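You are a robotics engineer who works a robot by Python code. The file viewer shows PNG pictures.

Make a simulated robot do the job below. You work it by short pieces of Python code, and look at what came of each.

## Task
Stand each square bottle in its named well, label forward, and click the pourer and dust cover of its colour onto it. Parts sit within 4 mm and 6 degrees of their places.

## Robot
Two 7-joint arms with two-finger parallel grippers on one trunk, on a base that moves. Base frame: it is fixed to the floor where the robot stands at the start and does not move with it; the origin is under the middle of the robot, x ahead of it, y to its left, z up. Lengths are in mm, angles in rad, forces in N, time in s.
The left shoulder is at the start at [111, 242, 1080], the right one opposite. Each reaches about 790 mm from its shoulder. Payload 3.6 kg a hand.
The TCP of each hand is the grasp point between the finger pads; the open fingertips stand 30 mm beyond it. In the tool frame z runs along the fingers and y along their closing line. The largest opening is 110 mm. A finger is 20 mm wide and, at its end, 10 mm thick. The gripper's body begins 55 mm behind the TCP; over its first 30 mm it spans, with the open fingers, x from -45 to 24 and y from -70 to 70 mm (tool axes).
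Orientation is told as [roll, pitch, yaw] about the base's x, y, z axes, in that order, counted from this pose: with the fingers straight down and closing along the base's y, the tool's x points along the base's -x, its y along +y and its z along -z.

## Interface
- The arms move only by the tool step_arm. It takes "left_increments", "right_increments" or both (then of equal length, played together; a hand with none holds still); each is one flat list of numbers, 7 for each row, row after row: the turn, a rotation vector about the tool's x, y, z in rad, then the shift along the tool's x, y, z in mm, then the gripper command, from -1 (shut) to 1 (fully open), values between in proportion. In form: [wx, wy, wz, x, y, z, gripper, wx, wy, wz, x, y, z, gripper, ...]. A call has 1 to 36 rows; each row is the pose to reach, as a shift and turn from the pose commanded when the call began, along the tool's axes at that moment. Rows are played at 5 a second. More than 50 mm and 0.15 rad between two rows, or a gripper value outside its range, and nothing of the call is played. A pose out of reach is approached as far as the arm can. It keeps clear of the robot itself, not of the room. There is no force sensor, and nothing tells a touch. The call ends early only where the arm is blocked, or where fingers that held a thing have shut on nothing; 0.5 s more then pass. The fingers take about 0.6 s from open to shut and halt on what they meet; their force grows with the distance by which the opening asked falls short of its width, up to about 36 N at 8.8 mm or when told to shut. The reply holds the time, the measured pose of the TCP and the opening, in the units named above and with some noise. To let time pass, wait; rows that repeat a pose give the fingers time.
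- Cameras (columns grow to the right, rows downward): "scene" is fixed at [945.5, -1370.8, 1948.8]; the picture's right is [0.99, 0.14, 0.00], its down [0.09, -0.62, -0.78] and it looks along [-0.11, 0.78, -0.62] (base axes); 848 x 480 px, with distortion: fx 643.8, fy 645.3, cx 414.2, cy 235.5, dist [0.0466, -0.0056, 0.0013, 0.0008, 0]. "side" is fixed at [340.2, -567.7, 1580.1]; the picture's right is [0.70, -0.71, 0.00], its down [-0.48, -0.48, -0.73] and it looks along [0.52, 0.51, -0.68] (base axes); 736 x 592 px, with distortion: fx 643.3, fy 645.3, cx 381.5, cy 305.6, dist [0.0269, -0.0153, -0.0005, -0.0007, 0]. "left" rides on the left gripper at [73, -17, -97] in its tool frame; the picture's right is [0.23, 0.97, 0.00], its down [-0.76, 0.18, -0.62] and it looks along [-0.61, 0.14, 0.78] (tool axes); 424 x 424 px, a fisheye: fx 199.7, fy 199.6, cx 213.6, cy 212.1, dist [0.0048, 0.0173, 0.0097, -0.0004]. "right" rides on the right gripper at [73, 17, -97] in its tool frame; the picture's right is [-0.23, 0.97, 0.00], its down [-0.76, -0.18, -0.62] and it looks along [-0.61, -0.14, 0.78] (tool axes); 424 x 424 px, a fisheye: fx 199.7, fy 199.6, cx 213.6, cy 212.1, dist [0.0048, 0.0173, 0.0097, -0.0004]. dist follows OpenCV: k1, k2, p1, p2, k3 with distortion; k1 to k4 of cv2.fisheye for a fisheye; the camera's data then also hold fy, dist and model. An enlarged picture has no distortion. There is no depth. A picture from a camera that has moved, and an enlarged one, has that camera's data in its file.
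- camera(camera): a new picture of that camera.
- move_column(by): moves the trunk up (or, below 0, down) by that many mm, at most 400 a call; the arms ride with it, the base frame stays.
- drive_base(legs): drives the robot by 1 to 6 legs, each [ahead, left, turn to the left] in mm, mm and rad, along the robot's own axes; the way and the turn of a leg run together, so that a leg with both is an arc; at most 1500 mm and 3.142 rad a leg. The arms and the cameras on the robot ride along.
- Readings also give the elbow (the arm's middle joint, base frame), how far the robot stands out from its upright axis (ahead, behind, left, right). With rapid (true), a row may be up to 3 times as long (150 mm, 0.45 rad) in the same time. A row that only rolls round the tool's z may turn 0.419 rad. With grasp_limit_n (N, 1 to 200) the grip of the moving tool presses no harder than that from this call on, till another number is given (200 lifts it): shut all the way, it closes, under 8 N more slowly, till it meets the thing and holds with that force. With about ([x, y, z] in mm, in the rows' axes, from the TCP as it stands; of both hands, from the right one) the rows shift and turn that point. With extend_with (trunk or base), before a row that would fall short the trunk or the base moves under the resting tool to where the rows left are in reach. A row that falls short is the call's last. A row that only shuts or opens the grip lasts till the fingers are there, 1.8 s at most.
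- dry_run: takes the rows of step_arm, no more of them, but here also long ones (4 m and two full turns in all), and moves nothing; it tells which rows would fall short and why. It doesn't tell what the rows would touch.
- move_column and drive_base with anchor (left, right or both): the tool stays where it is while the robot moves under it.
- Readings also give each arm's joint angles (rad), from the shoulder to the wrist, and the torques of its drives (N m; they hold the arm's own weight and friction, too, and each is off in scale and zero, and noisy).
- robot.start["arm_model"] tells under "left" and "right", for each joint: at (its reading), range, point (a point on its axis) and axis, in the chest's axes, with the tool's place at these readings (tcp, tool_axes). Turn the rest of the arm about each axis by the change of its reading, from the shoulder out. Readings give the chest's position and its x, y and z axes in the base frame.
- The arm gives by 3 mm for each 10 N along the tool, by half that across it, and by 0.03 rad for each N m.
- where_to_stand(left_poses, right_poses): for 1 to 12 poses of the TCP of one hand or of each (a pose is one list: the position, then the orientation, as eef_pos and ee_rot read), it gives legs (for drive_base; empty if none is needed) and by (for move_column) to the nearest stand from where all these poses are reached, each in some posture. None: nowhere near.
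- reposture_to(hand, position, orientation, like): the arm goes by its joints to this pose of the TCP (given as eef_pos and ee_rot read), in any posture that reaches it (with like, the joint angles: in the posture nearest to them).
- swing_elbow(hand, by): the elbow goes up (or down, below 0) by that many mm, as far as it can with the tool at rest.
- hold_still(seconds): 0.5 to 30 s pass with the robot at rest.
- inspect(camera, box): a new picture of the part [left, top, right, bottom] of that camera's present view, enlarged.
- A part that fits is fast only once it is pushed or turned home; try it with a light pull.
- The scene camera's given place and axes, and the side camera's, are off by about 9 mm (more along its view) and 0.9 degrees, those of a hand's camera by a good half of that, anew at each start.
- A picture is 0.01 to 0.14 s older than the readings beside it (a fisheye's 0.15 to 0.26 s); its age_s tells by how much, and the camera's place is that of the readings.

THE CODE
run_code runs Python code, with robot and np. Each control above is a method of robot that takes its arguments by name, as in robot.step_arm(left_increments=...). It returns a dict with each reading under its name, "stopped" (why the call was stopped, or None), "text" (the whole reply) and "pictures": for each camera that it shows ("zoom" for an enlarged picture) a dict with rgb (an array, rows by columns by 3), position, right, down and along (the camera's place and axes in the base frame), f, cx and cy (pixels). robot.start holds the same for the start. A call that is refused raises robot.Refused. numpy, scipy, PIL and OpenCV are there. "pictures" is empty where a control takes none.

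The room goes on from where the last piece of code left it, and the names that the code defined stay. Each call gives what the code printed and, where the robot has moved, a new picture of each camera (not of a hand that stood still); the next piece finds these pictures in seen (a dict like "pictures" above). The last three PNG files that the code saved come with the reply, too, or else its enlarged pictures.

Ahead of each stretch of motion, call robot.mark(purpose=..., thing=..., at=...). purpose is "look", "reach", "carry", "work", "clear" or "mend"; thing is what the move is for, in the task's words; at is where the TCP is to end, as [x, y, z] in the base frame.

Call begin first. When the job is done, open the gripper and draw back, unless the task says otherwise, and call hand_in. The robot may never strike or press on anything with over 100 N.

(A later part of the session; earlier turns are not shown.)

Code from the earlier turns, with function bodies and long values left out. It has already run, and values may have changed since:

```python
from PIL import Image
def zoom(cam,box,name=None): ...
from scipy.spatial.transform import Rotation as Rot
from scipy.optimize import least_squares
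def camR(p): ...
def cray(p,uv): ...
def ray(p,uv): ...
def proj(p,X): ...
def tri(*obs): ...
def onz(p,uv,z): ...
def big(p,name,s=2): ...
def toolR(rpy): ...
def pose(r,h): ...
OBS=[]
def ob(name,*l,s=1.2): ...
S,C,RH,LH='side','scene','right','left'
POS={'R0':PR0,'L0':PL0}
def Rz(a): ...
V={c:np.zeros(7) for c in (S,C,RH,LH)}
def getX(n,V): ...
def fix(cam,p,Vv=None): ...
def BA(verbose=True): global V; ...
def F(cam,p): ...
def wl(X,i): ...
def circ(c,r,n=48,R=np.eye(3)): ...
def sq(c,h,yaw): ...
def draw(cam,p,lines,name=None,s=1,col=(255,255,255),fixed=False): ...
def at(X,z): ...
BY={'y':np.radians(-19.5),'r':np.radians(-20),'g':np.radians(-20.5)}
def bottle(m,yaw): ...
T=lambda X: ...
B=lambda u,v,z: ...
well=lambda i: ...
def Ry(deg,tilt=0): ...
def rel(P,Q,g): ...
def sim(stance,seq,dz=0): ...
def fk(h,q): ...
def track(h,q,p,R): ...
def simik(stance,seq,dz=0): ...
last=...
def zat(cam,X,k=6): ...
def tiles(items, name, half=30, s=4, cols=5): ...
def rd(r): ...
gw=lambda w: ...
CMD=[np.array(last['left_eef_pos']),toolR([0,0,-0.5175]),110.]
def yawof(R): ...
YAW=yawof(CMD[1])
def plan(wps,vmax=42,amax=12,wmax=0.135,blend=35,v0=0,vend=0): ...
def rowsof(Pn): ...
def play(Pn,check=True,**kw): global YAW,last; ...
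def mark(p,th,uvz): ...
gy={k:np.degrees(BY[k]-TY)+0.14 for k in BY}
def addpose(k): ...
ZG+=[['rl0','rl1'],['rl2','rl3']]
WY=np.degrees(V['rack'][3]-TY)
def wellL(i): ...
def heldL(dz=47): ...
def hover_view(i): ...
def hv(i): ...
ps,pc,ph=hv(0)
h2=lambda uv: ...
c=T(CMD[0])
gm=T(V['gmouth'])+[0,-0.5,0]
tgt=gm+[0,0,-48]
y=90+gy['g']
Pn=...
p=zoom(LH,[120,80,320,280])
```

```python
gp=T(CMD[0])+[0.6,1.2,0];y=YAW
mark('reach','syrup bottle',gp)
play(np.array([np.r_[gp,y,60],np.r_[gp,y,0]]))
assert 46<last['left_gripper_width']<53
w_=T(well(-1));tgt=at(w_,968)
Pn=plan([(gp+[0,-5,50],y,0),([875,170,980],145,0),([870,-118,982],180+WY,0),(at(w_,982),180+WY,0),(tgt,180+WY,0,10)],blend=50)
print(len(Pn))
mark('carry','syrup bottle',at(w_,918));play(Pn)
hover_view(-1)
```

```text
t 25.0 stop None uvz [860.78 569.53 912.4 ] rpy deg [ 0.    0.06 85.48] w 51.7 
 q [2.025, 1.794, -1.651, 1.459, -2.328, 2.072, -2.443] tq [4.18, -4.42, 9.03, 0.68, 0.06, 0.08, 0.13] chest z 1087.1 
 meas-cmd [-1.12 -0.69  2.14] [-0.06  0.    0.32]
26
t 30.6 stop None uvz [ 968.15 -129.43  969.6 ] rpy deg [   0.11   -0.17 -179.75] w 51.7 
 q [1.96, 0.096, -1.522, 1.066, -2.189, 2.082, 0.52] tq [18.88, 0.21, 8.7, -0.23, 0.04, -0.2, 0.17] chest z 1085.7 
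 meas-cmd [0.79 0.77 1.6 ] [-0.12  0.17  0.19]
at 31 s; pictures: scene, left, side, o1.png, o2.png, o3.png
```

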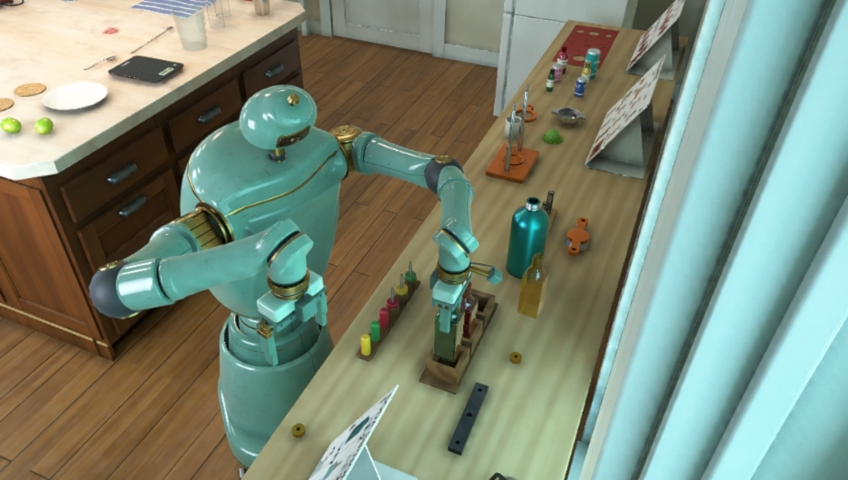

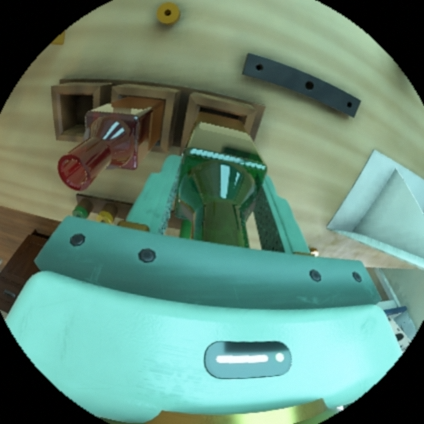

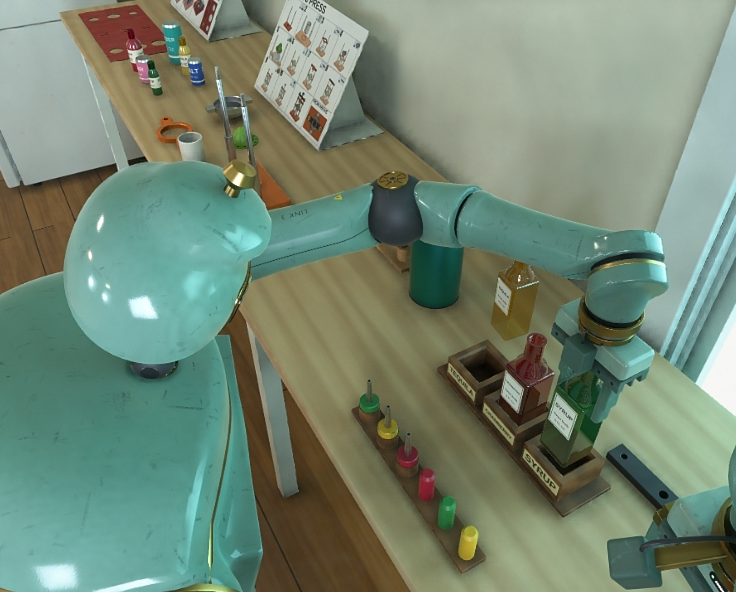

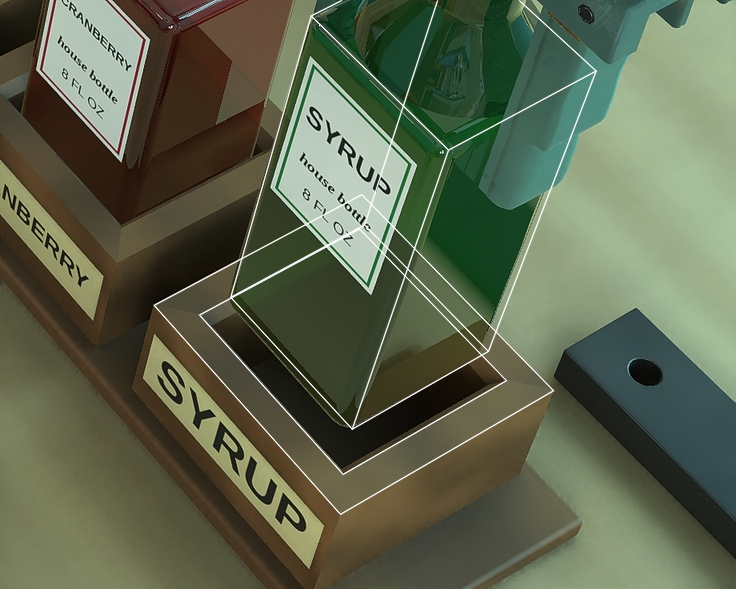

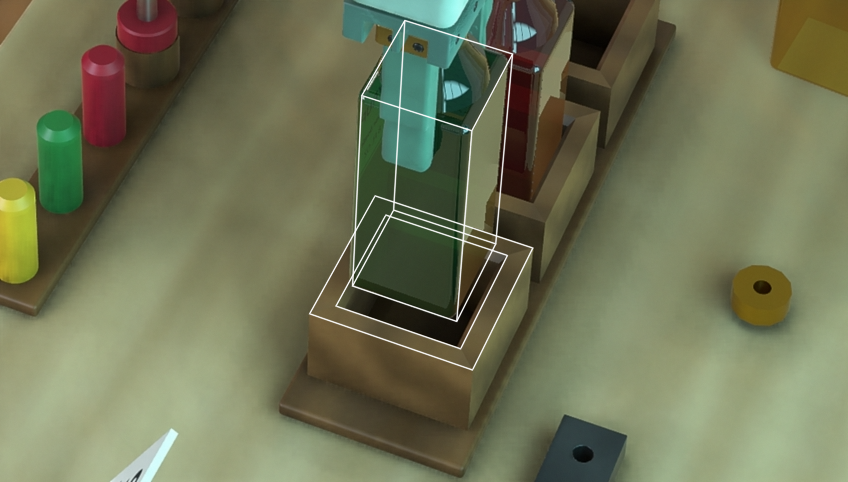

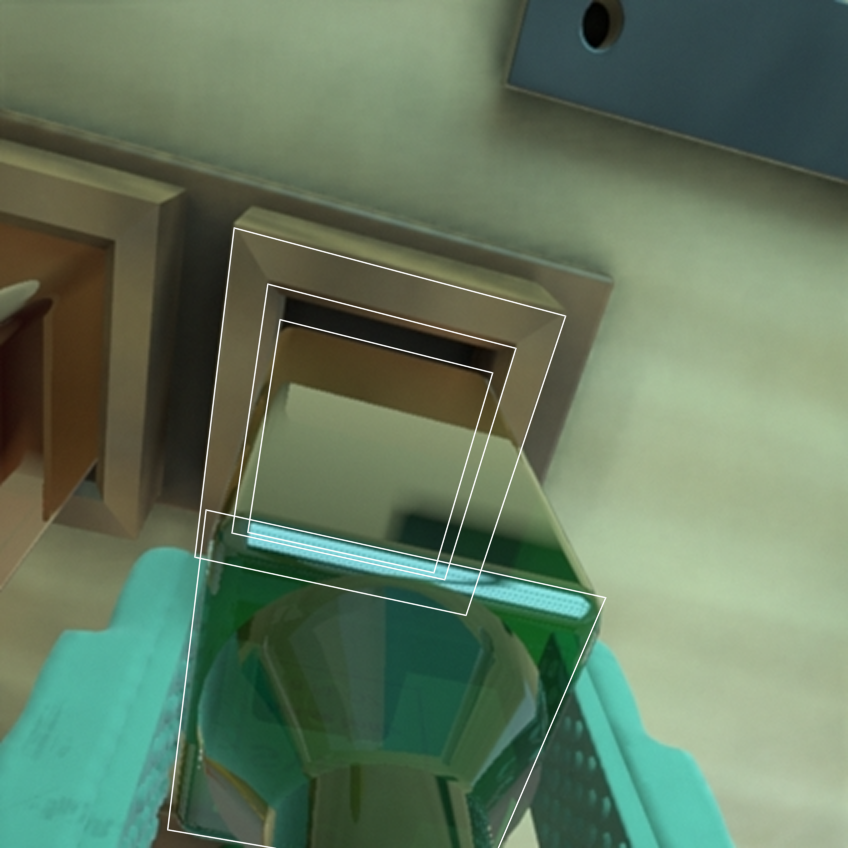

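```python
c=T(CMD[0]);tgt=c+[0,-0.3,-50.5];y=YAW
mark('carry','syrup bottle',tgt)
play(plan([(c+[0,-0.3,-5],y,0,8),(tgt+[0,0,5],y,0,14),(tgt,y,0,4)],amax=6))
assert abs(T(last['left_eef_pos'])[2]-919.5)<2.5
c=T(CMD[0]);ym=T(V['ymouth']);tgt=ym+[0,0,-48];y=90+gy['y']
mark('clear','syrup bottle',c);play(np.array([np.r_[c,YAW,74]]))
Pn=plan([(c+[0,0,45],YAW,76),(c+[45,0,98],YAW-4,80),(ym+[-6,-70,45],y+4,82),(ym+[0,0,0],y,78),(tgt,y,76,15)],blend=45)
mark('reach','tequila bottle',tgt);play(Pn);print(T(last['left_elbow']))
p=zoom(LH,[120,80,320,280]);draw(LH,p,heldL()[2:4],'o2',s=2);
```

```text
t 32.3 stop None uvz [ 967.31 -131.64  918.5 ] rpy deg [   0.11   -0.11 -179.75] w 51.7 
 q [1.864, 0.106, -1.529, 1.096, -2.215, 1.993, 0.583] tq [17.86, -1.01, 8.24, -0.09, 0.03, -0.26, 0.21] chest z 1085.8 
 meas-cmd [-0.05 -1.13  1.  ] [-0.11  0.11  0.19]
t 32.9 stop None uvz [ 968.3  -130.74  918.6 ] rpy deg [   0.11   -0.11 -179.75] w 73.5 
 q [1.862, 0.108, -1.529, 1.1, -2.215, 1.991, 0.585] tq [17.71, -0.88, 7.99, -0.38, 0.06, -0.11, 0.12] chest z 1085.8 
 meas-cmd [ 0.95 -0.23  1.1 ] [-0.11  0.11  0.19]
t 38.1 stop None uvz [1089.57  136.66  911.2 ] rpy deg [ 0.17  0.23 86.23] w 76.9 
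 q [1.962, 0.606, -1.77, 1.019, -1.993, 1.845, -1.576] tq [17.5, -1.98, 7.97, -0.77, 0.03, -0.17, 0.22] chest z 1085.6 
 meas-cmd [-0.05 -0.32  1.02] [-0.22  0.19  0.06]
[ 839.2   287.77 1110.3 ]
at 38 s; pictures: scene, left, side, o2.png
```

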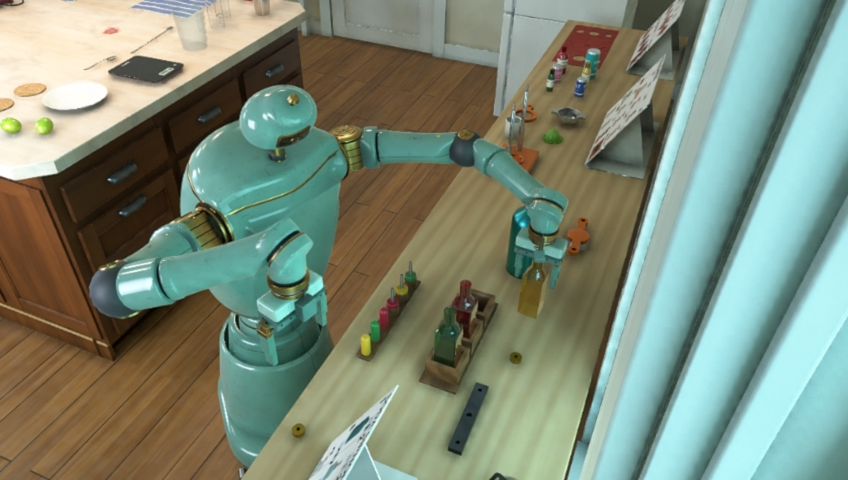

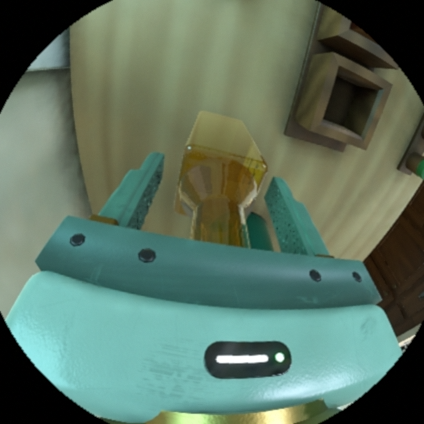

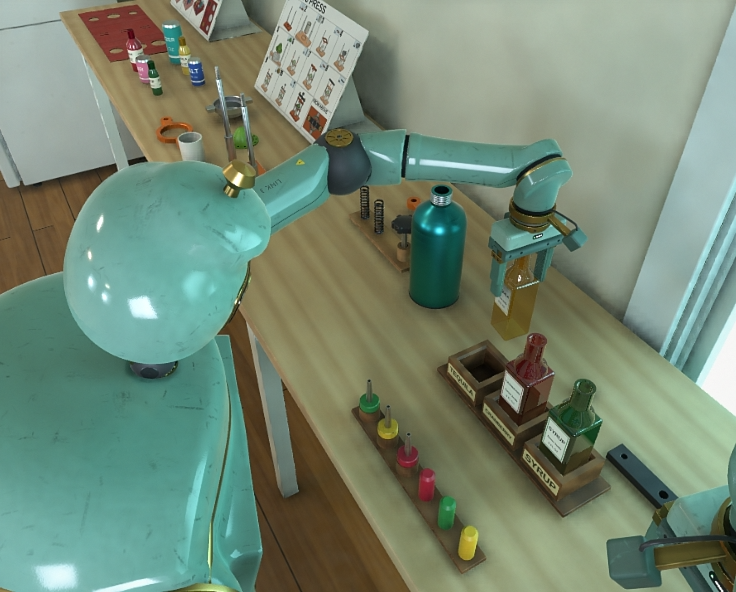

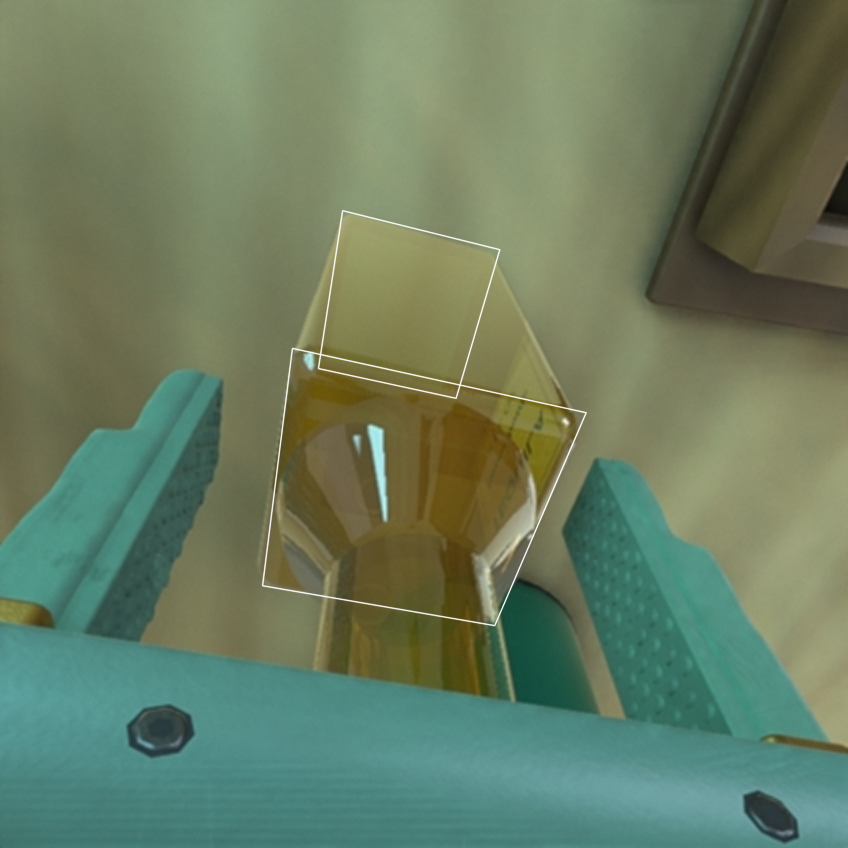

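```python
gp=T(CMD[0]);y=YAW
mark('reach','tequila bottle',gp)
play(np.array([np.r_[gp,y,0]]))
assert 46<last['left_gripper_width']<53
w_=T(well(1));tgt=at(w_,967)
Pn=plan([(gp+[-3,-3,68],y,0),(at(w_,985),90+WY,0),(tgt,90+WY,0,10)],blend=40)
mark('carry','tequila bottle',at(w_,918));play(Pn)
hover_view(1)
```

```text
t 39.2 stop None uvz [1089.75  137.13  911.4 ] rpy deg [ 0.29  0.17 86.23] w 51.6 
 q [1.962, 0.604, -1.772, 1.016, -1.991, 1.847, -1.58] tq [17.27, -2.05, 7.41, -0.46, -0.03, -0.31, 0.19] chest z 1085.7 
 meas-cmd [0.13 0.14 1.22] [-0.15  0.3   0.06]
t 41.9 stop None uvz [968.86  59.34 968.4 ] rpy deg [-0.17 -0.06 89.95] w 51.6 
 q [2.056, 0.689, -1.649, 1.621, -2.054, 1.997, -1.056] tq [16.23, -1.52, 9.75, -0.96, -0.04, -0.26, 0.19] chest z 1085.7 
 meas-cmd [1.5  0.05 1.4 ] [ 0.06 -0.17 -0.1 ]
at 42 s; pictures: scene, left, side, o1.png, o2.png, o3.png
```

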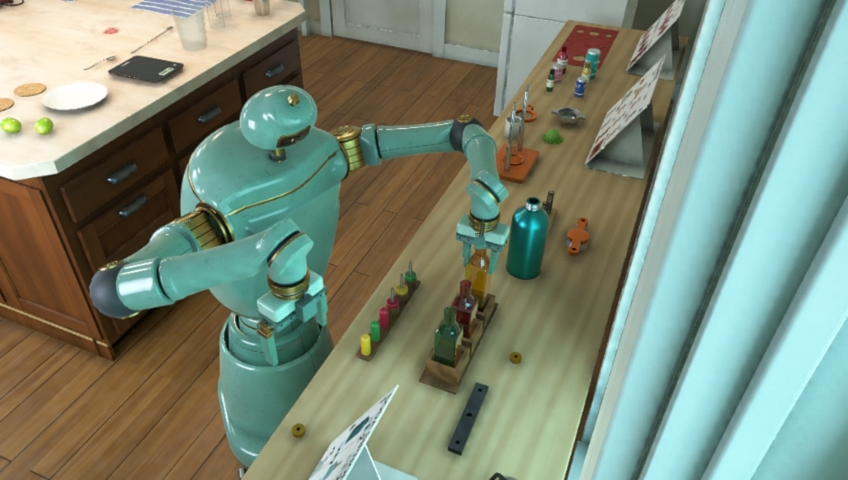

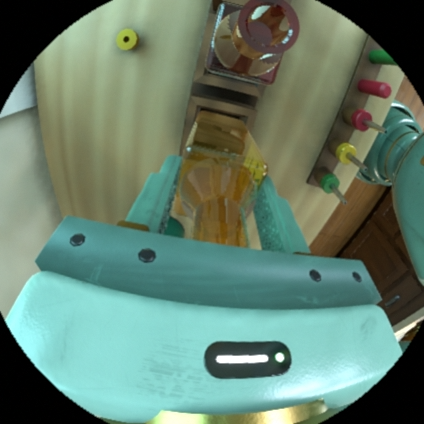

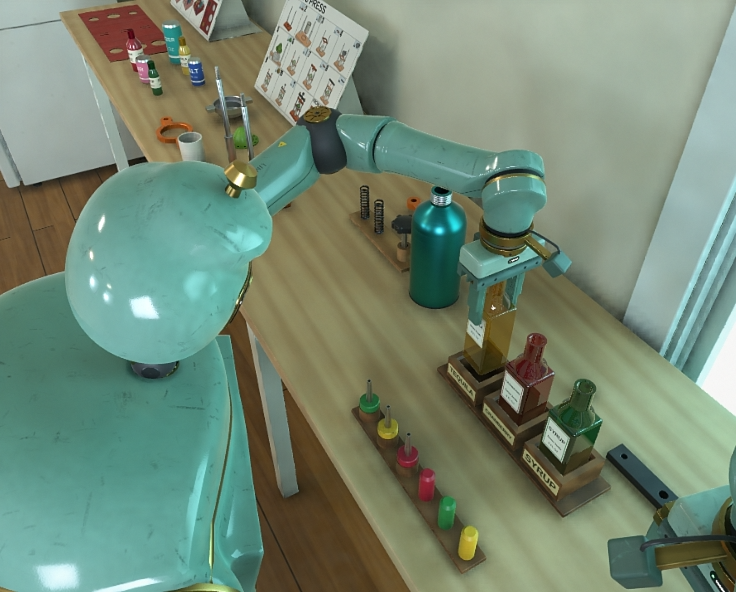

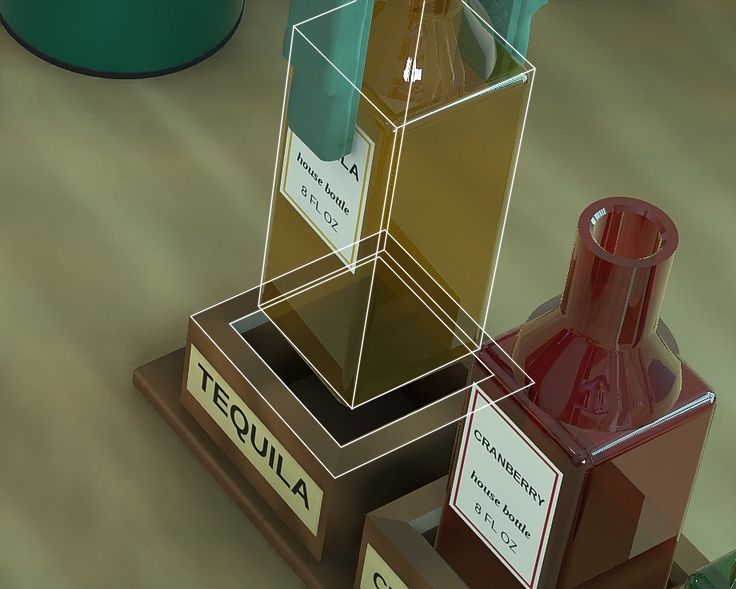

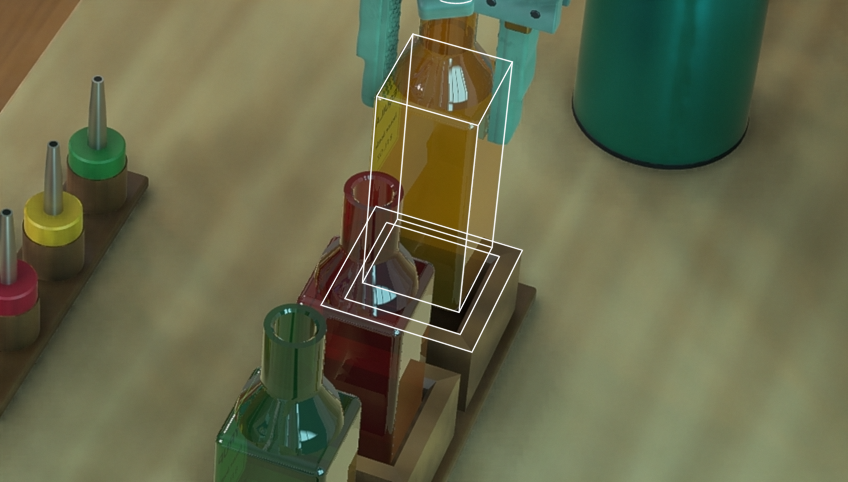

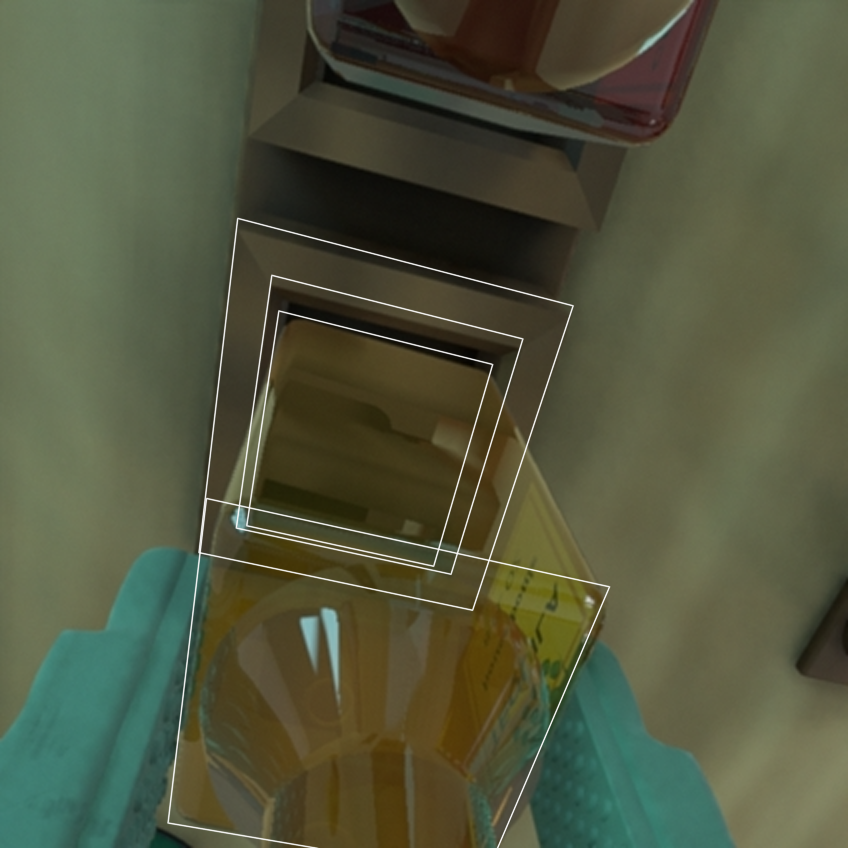

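```python
c=T(CMD[0]);tgt=c+[-0.8,0,-50];y=YAW
mark('carry','tequila bottle',tgt)
play(plan([(c+[-0.8,0,-5],y,0,8),(tgt+[0,0,5],y,0,14),(tgt,y,0,4)],amax=6))
assert abs(T(last['left_eef_pos'])[2]-918.5)<2.5
c=T(CMD[0]);tp=T(V['ytip']);tgt=at(tp,841)
mark('clear','tequila bottle',c);play(np.array([np.r_[c,YAW,70]]))
Pn=plan([(c+[0,0,100],y,70),([880,45,1012],y,62),(at(tp,900),y,52),(tgt,y,48,14)],blend=40)
mark('reach','yellow pourer',tgt);play(Pn);print(T(last['left_elbow']))
def padL():
    p,R=pose(last,'left');w=last['left_gripper_width']/2
    return [p+np.array([[10,s*w,10],[10,s*w,30],[-10,s*w,30],[-10,s*w,10]])@R.T for s in (1,-1)]
def pourL(t): return [circ(t,3),circ(t-[0,0,45],15),circ(t-[0,0,56],15)]
def pick_view(X,L):
    global ps,pc,ph
    ps,pc=zat(S,X),zat(C,X);ph=zoom(LH,[160,130,290,260])
    draw(S,ps,L+padL(),'o1');draw(C,pc,L+padL(),'o2');draw(LH,ph,L+padL(),'o3',s=2)
pick_view(at(V['ytip'],825),pourL(V['ytip']))
```

```text
t 43.5 stop None uvz [967.01  58.52 919.4 ] rpy deg [-0.29 -0.17 89.95] w 51.6 
 q [1.955, 0.7, -1.656, 1.655, -2.089, 1.899, -0.986] tq [14.97, -1.74, 8.37, 0.12, 0.3, -0.21, 0.14] chest z 1085.8 
 meas-cmd [ 0.45 -0.78  2.4 ] [ 0.17 -0.29 -0.1 ]
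t 44.3 stop None uvz [966.64  58.73 918.5 ] rpy deg [-0.29 -0.17 89.95] w 70.0 
 q [1.951, 0.702, -1.656, 1.656, -2.089, 1.897, -0.983] tq [15.47, -0.91, 9.21, -0.43, 0.01, -0.14, 0.16] chest z 1085.7 
 meas-cmd [ 0.08 -0.57  1.5 ] [ 0.17 -0.29 -0.1 ]
t 47.8 stop None uvz [777.8   35.02 841.6 ] rpy deg [-0.06  0.   89.95] w 49.1 
 q [1.745, 0.707, -1.669, 2.32, -2.29, 1.815, -0.274] tq [11.84, -0.3, 7.69, 1.16, -0.04, -0.18, 0.18] chest z 1085.7 
 meas-cmd [0.37 0.64 0.6 ] [ 0.   -0.06 -0.1 ]
[ 834.86  316.46 1054.5 ]
at 48 s; pictures: scene, left, side, o1.png, o2.png, o3.png
```

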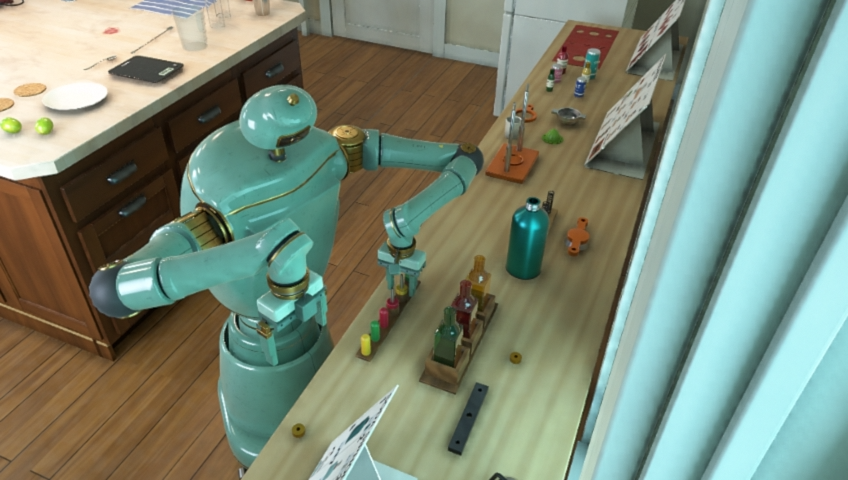

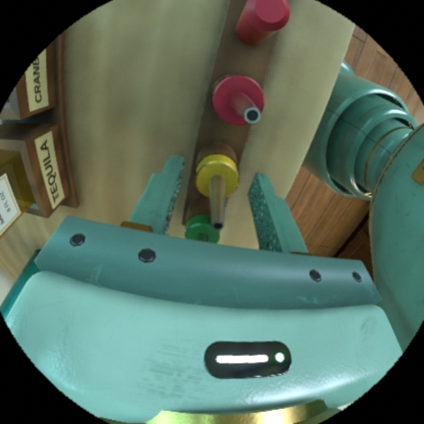

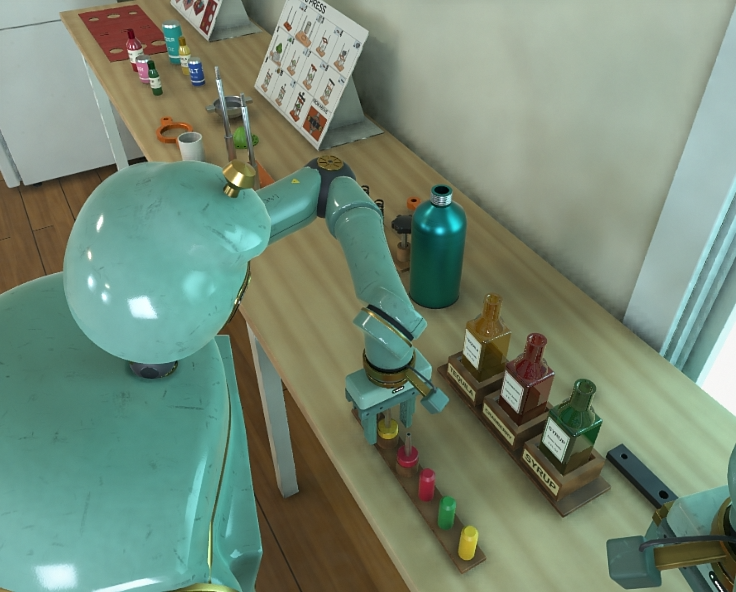

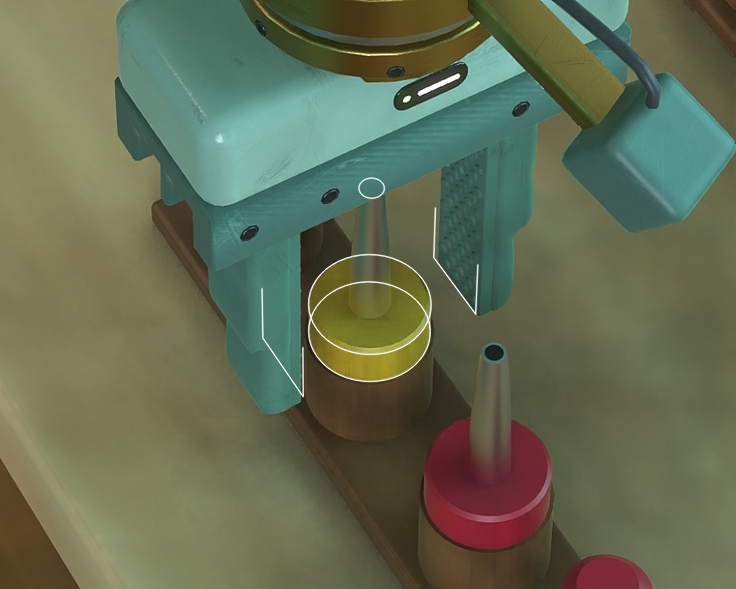

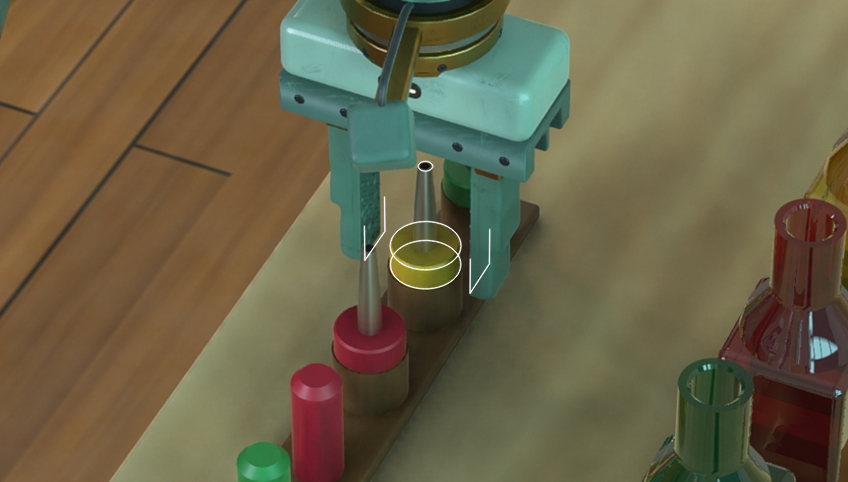

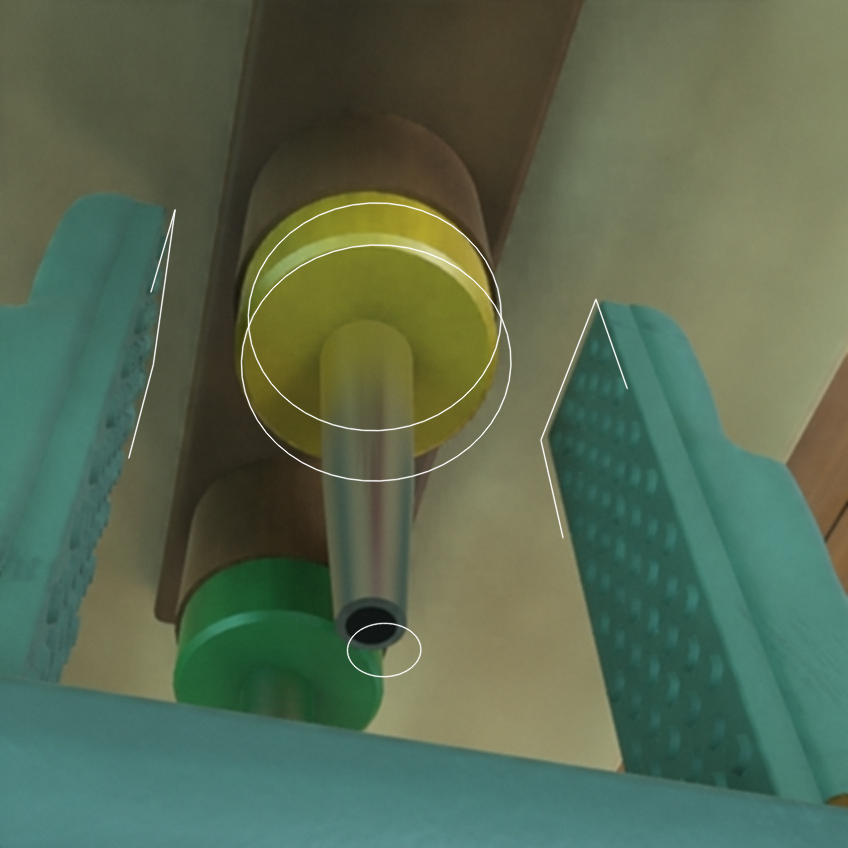

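```python
addpose('L3');w=last['left_gripper_width']
_getX=getX
def getX(n,V):
    if not isinstance(n,str) and n[0]=='BS':
        p,R=POS[n[1]];a=V['bs'];return p+V['dp'+n[1]]+R@np.array([a[0],a[4]+np.sign(n[2])*a[abs(n[2])],a[3]])
    return _getX(n,V)
p_,R_=POS['L3']
for a,b in [((249,233),(299,99)),((520,109),(504,160.5))]: print(R_.T@(tri((F(S,ps),a),(F(C,pc),b))[0]-p_))
x=R_.T@(tri((F(S,ps),(249,233)),(F(C,pc),(299,99)))[0]-p_)
V['bs']=np.array([x[0],25,45,x[2],0.])
IT=[]
for cam,n in [(S,('BS','L3',2)),(S,('BS','L3',1)),(S,('BS','L3',-2)),(C,('BS','L3',2)),(C,('BS','L3',-1)),(C,('BS','L3',-2))]+[(LH,('BS','L3',i)) for i in (2,1,-1,-2)]+[(LH,k) for k in ['ytip','rtip','rcov',('W',1,-1,-1,0),('W',1,-1,1,0)]]:
    X=getX(n,V);IT.append((cam,zat(cam,X),X,n))
g=tiles([(a,b,c,a+str(d)) for a,b,c,d in IT],'t',half=60,s=2)
for k,i in (('y',1),('r',0),('g',-1)): V[k+'m2']=well(i)+[0,0,178-41.2]
IT2=[(cam,zat(cam,V[k+'m2']),V[k+'m2'],k+'m2') for cam in (S,C) for k in 'yrg']
g2=tiles([(a,b,c,a+str(d)) for a,b,c,d in IT2],'t2',half=66,s=3,cols=3)
```

```text
[ 24.44  46.14 -63.89]
[  6.61 -36.27 -42.82]
at 48 s; pictures: t.png, t2.png
```

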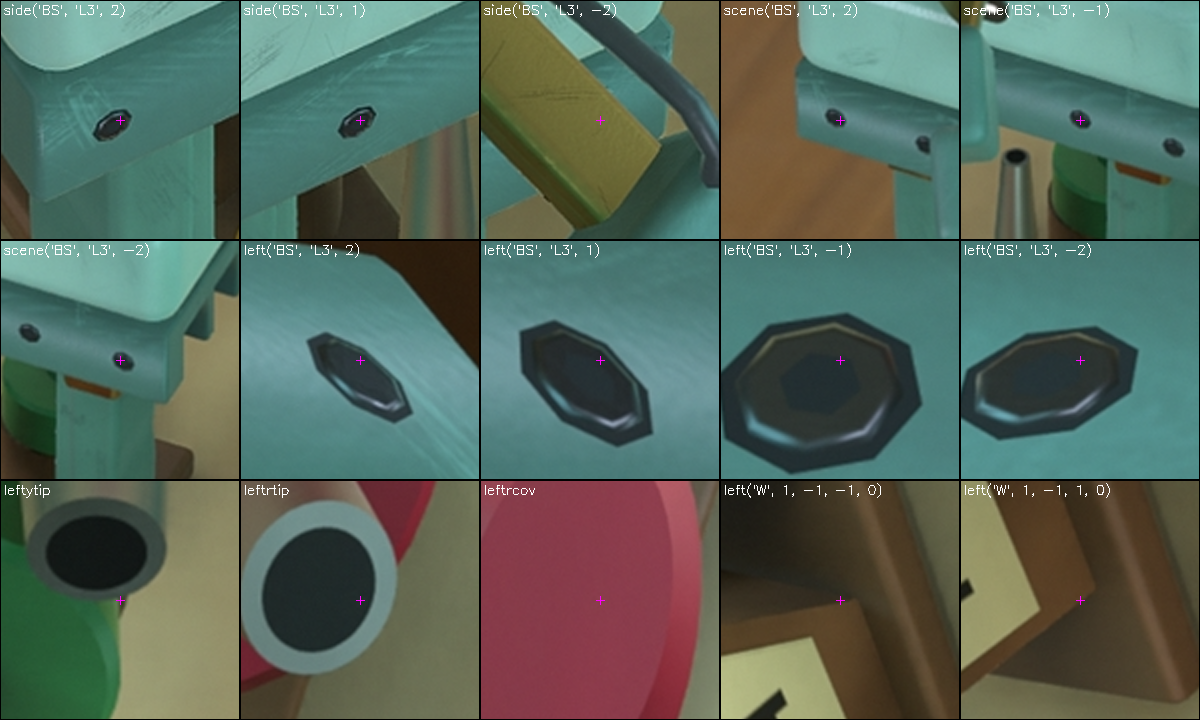

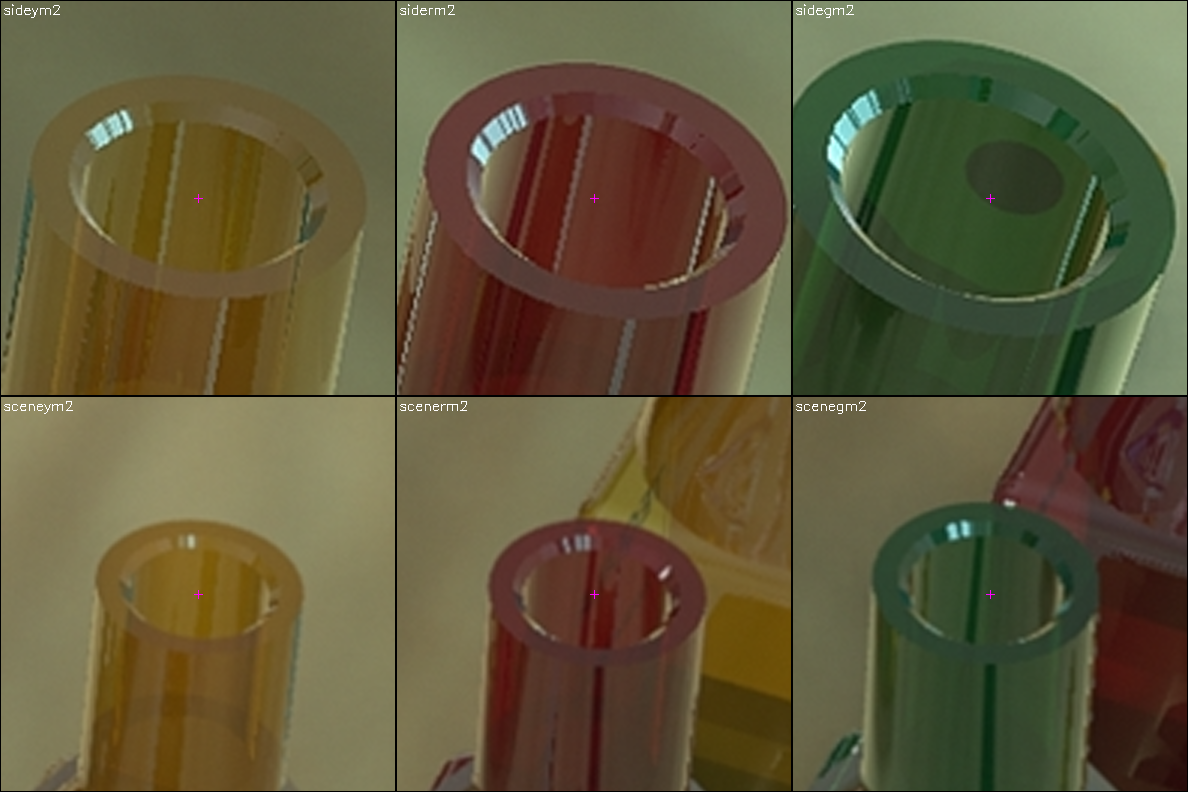

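```python
for i,xy in enumerate([(112,125),(357,122.5),None,(836,117),(1081,119),(123,361),(360,377),(586,383.5),(819,393),(1049,383),(96,552),(318.5,589.5),None,(856,597),(1096,591)]):
    if xy: ob(IT[i][3],(IT[i][0],IT[i][1],g(i,*xy)),s=2.5 if IT[i][0]==LH else 1.0)
ob(('BS','L3',-1),(S,ps,(520,109)))
for i,xy in enumerate([(198,186),(606,190),(980,187),(199.5,586),(597,592),(986,583)]): ob(IT2[i][3],(IT2[i][0],IT2[i][1],g2(i,*xy)),s=0.8)
ZG+=[['ym2','rm2','gm2']]
def pkey(cam,p):
    if cam in (S,C): return None
    ks=[k for k in POS if k[0]==cam[0].upper()];off=np.array([73,-17 if cam==LH else 17,-97.5])
    return min(ks,key=lambda k:np.linalg.norm(POS[k][0]+POS[k][1]@off-p['position']))
def BA(verbose=True):
    global V
    keys=list(V);sz=np.cumsum([0]+[len(V[k]) for k in keys])
    un=lambda x:{k:x[sz[i]:sz[i+1]] for i,k in enumerate(keys)}
    pre=[(camR(o[1]),np.array(o[1]['position'],float),pkey(o[0],o[1])) for o in OBS]
    def res(x):
        W=un(x);r=[];dR={c:Rot.from_rotvec(W[c][:3]).as_matrix() for c in (S,C,RH,LH)}
        for (cam,p,uv,n,s),(R,o,k) in zip(OBS,pre):
            if k:o=o+W['dp'+k]
            c=((getX(n,W)-o)@R-W[cam][3:6])@dR[cam];f=p['f']*(1+W[cam][6])
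            r+=[(p['cx']+f*c[0]/c[2]-uv[0])/s,(p['cy']+f*c[1]/c[2]-uv[1])/s]
        for c in (S,C): r+=list(W[c]/[.009,.009,.009,5,5,9,.001])
        for c in (RH,LH): r+=list(W[c]/[.006,.006,.006,3,3,5,.001])
        for k in POS: r+=list(W['dp'+k]/0.6)
        for g in ZG: r+=[(W[a][2]-W[g[0]][2])/0.3 for a in g[1:]]
        r+=list((W['pd']-[10,0,30])/[1,0.7,0.5])+[W['sc'][3]/1.,W['bs'][4]/.3]
        return np.array(r)
    s=least_squares(res,np.concatenate([V[k] for k in keys]),x_scale='jac',loss='soft_l1')
    V=un(s.x);r=res(s.x);sd=un(np.sqrt(np.diag(np.linalg.pinv(s.jac.T@s.jac))))
    for k in keys:
        m=[57.3]*3+[1]*3+[100] if k in (S,C,RH,LH) else 1
        print(k,T(V[k]) if len(V[k])==3 and k!='pd' else V[k]*m,sd[k]*m)
    print('rms',np.sqrt(np.mean(r**2)))
    for i,o in enumerate(OBS):
        if np.hypot(*r[2*i:2*i+2])>2: print('bad',o[0],o[3],r[2*i:2*i+2]*o[4])
BA();print(T(POS['L3'][0]+V['dpL3']),T(CMD[0]),[T(well(i)) for i in (1,0,-1)])
draw(LH,ph,pourL(V['ytip']-V['dpL3'])+padL(),'o3',s=2);
```

```text
side [ 0.09  0.27 -0.08 -0.8  -6.26 -5.71 -0.  ] [0.06 0.07 0.07 1.06 1.1  1.37 0.09]
scene [ 0.1   0.12 -0.65  7.93 -0.64  4.61  0.02] [0.07 0.08 0.07 2.32 1.9  2.64 0.1 ]
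right [ 0.43 -0.57 -0.1  -2.81 -4.96  8.88  0.  ] [0.11 0.1  0.1  0.38 0.51 1.01 0.1 ]
left [ 0.01 -0.69  0.22 -1.12  3.91  7.97  0.  ] [0.1  0.07 0.07 0.31 0.47 0.94 0.09]
rack [ 922.58 -293.51  828.31   -0.27   94.74   39.1    41.57] [0.68 0.6  1.1  0.   0.16 0.08 0.37]
sc [  5.47  15.37 -47.1    0.15] [0.07 0.36 0.89 0.43]
pd [ 9.64  0.26 29.96] [0.18 0.35 0.5 ]
dpR0 [0.67 0.62 0.09] [0.47 0.47 0.43]
dpL0 [0.22 0.27 0.14] [0.53 0.54 0.45]
gtip [777.56  89.12 865.38] [0.66 0.66 1.09]
ytip [777.76  33.86 865.26] [0.53 0.62 1.11]
rtip [778.19 -21.16 865.39] [0.55 0.51 1.09]
rcov [777.15 -71.12 839.69] [0.73 0.62 1.09]
gcov [ 777.27 -118.88  839.71] [0.72 0.62 1.1 ]
ycov [ 777.45 -166.65  839.73] [0.66 0.6  1.09]
wash1 [1104.39  -40.99  794.77] [0.95 0.81 1.24]
wash2 [ 748.18 -416.79  794.76] [0.85 0.95 1.24]
bar1 [1059.42 -165.19  792.83] [0.9  0.79 1.33]
ymouth [1089.78  136.76  958.15] [0.89 0.8  1.15]
rmouth [839.37 362.59 958.12] [0.81 1.12 1.17]
gmouth [861.22 568.74 958.22] [1.13 1.58 1.18]
siphon [1028.82  287.5  1003.1 ] [1.01 1.   1.26]
rod1 [ 846.17  850.77 1043.46] [1.34 2.32 1.43]
rod2 [ 846.12  708.49 1043.45] [1.2  2.01 1.42]
ring [ 786.58 1200.65  791.  ] [1.99 4.6  2.58]
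salt [ 935.09 1385.22  853.99] [2.41 4.98 2.53]
selz [ 934.67 1571.33  897.25] [2.7  5.79 2.62]
dpL1 [ 0.26 -0.38 -0.05] [0.42 0.45 0.39]
dpR1 [-0.55 -0.4   0.  ] [0.7  0.57 0.55]
dpL2 [-0.08  0.1  -0.35] [0.51 0.52 0.59]
rl0 [817.76 337.6  893.11] [0.57 0.77 1.14]
rl1 [857.   334.61 893.15] [0.58 0.72 1.15]
rl2 [817.63 337.82 837.94] [0.58 0.68 1.13]
rl3 [857.19 334.81 837.97] [0.58 0.67 1.14]
dpL3 [-0.63 -0.31  0.07] [0.5  0.45 0.49]
bs [ 24.17  25.13  45.74 -63.72  -0.25] [0.5  0.13 0.2  0.91 0.24]
ym2 [967.44  59.37 966.16] [0.67 0.58 1.04]
rm2 [967.95 -36.17 966.13] [0.69 0.56 1.04]
gm2 [ 966.69 -129.89  966.17] [0.72 0.56 1.04]
rms 0.772911906805895
bad side ('W', -1, -1, -1, 1) [ 2.49 -0.1 ]
bad side ('W', -1, 1, -1, 0) [-3.06 -1.25]
bad scene ('SC', 'L2', 1, -1, 76.4) [-2.43 -0.47]
bad left ytip [ 0.19 16.88]
bad left ('W', 1, -1, -1, 0) [-9.7  1.7]
bad left ('W', 1, -1, 1, 0) [-8.97  4.22]
[777.16  34.72 841.67] [777.42  34.38 841.  ] [array([967.48,  58.83, 828.31]), array([967.48, -35.91, 828.31]), array([ 967.48, -130.65,  828.31])]
at 48 s; pictures: o3.png
```

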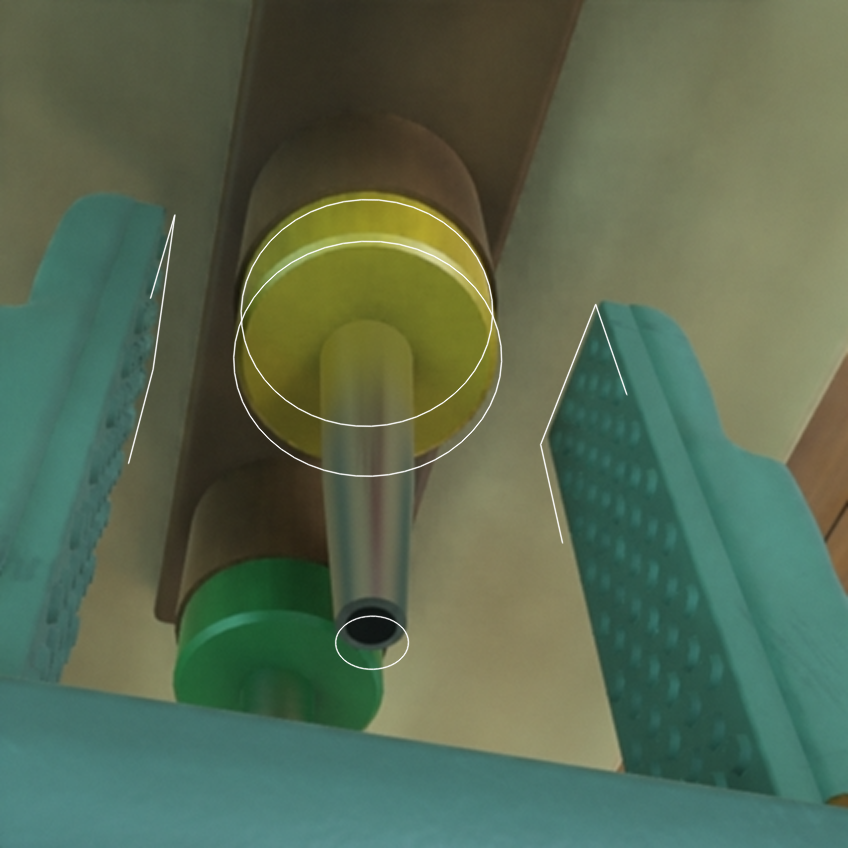

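```python
gp=T(CMD[0])+[0.6,-1,-0.6];y=YAW
mark('reach','yellow pourer',gp)
play(np.array([np.r_[gp,y,38],np.r_[gp,y,0]]))
assert 26<last['left_gripper_width']<33
m=T(V['ym2']);tgt=at(m,1026)
Pn=plan([(gp+[0,0,30],y,0,14),(gp+[0,0,90],y,0),([890,50,1045],y,0),(at(m,1048),y,0),(tgt,y,0,10)],blend=45)
mark('carry','yellow pourer',at(m,996));play(Pn)
def ins_view(X,L):
    global ps,pc,ph
    ps,pc=zat(S,X),zat(C,X);ph=zoom(LH,[165,125,285,245])
    draw(S,ps,L,'o1')
    im=draw(C,pc,L,s=2);Image.fromarray(im[132:832,498:1198]).save('o2.png')
    draw(LH,ph,L,'o3',s=2)
ins_view(V['ym2']+[0,0,25],[])
```

```text
t 48.7 stop None uvz [777.58  33.93 841.9 ] rpy deg [-0.17 -0.34 89.95] w 28.4 
 q [1.747, 0.702, -1.672, 2.316, -2.292, 1.82, -0.276] tq [11.73, -1.5, 7.36, 0.78, -0.04, -0.29, 0.18] chest z 1085.7 
 meas-cmd [-0.44  0.54  1.5 ] [ 0.34 -0.17 -0.1 ]
t 52.1 stop None uvz [ 968.99   60.   1027.9 ] rpy deg [-0.   -0.11 90.01] w 28.4 
 q [2.199, 0.658, -1.679, 1.552, -1.997, 2.1, -1.145] tq [15.34, -2.65, 8.79, -1.46, 0.01, -0.13, 0.17] chest z 1085.7 
 meas-cmd [1.55 0.63 1.9 ] [ 0.11  0.   -0.05]
at 52 s; pictures: scene, left, side, o1.png, o2.png, o3.png
```

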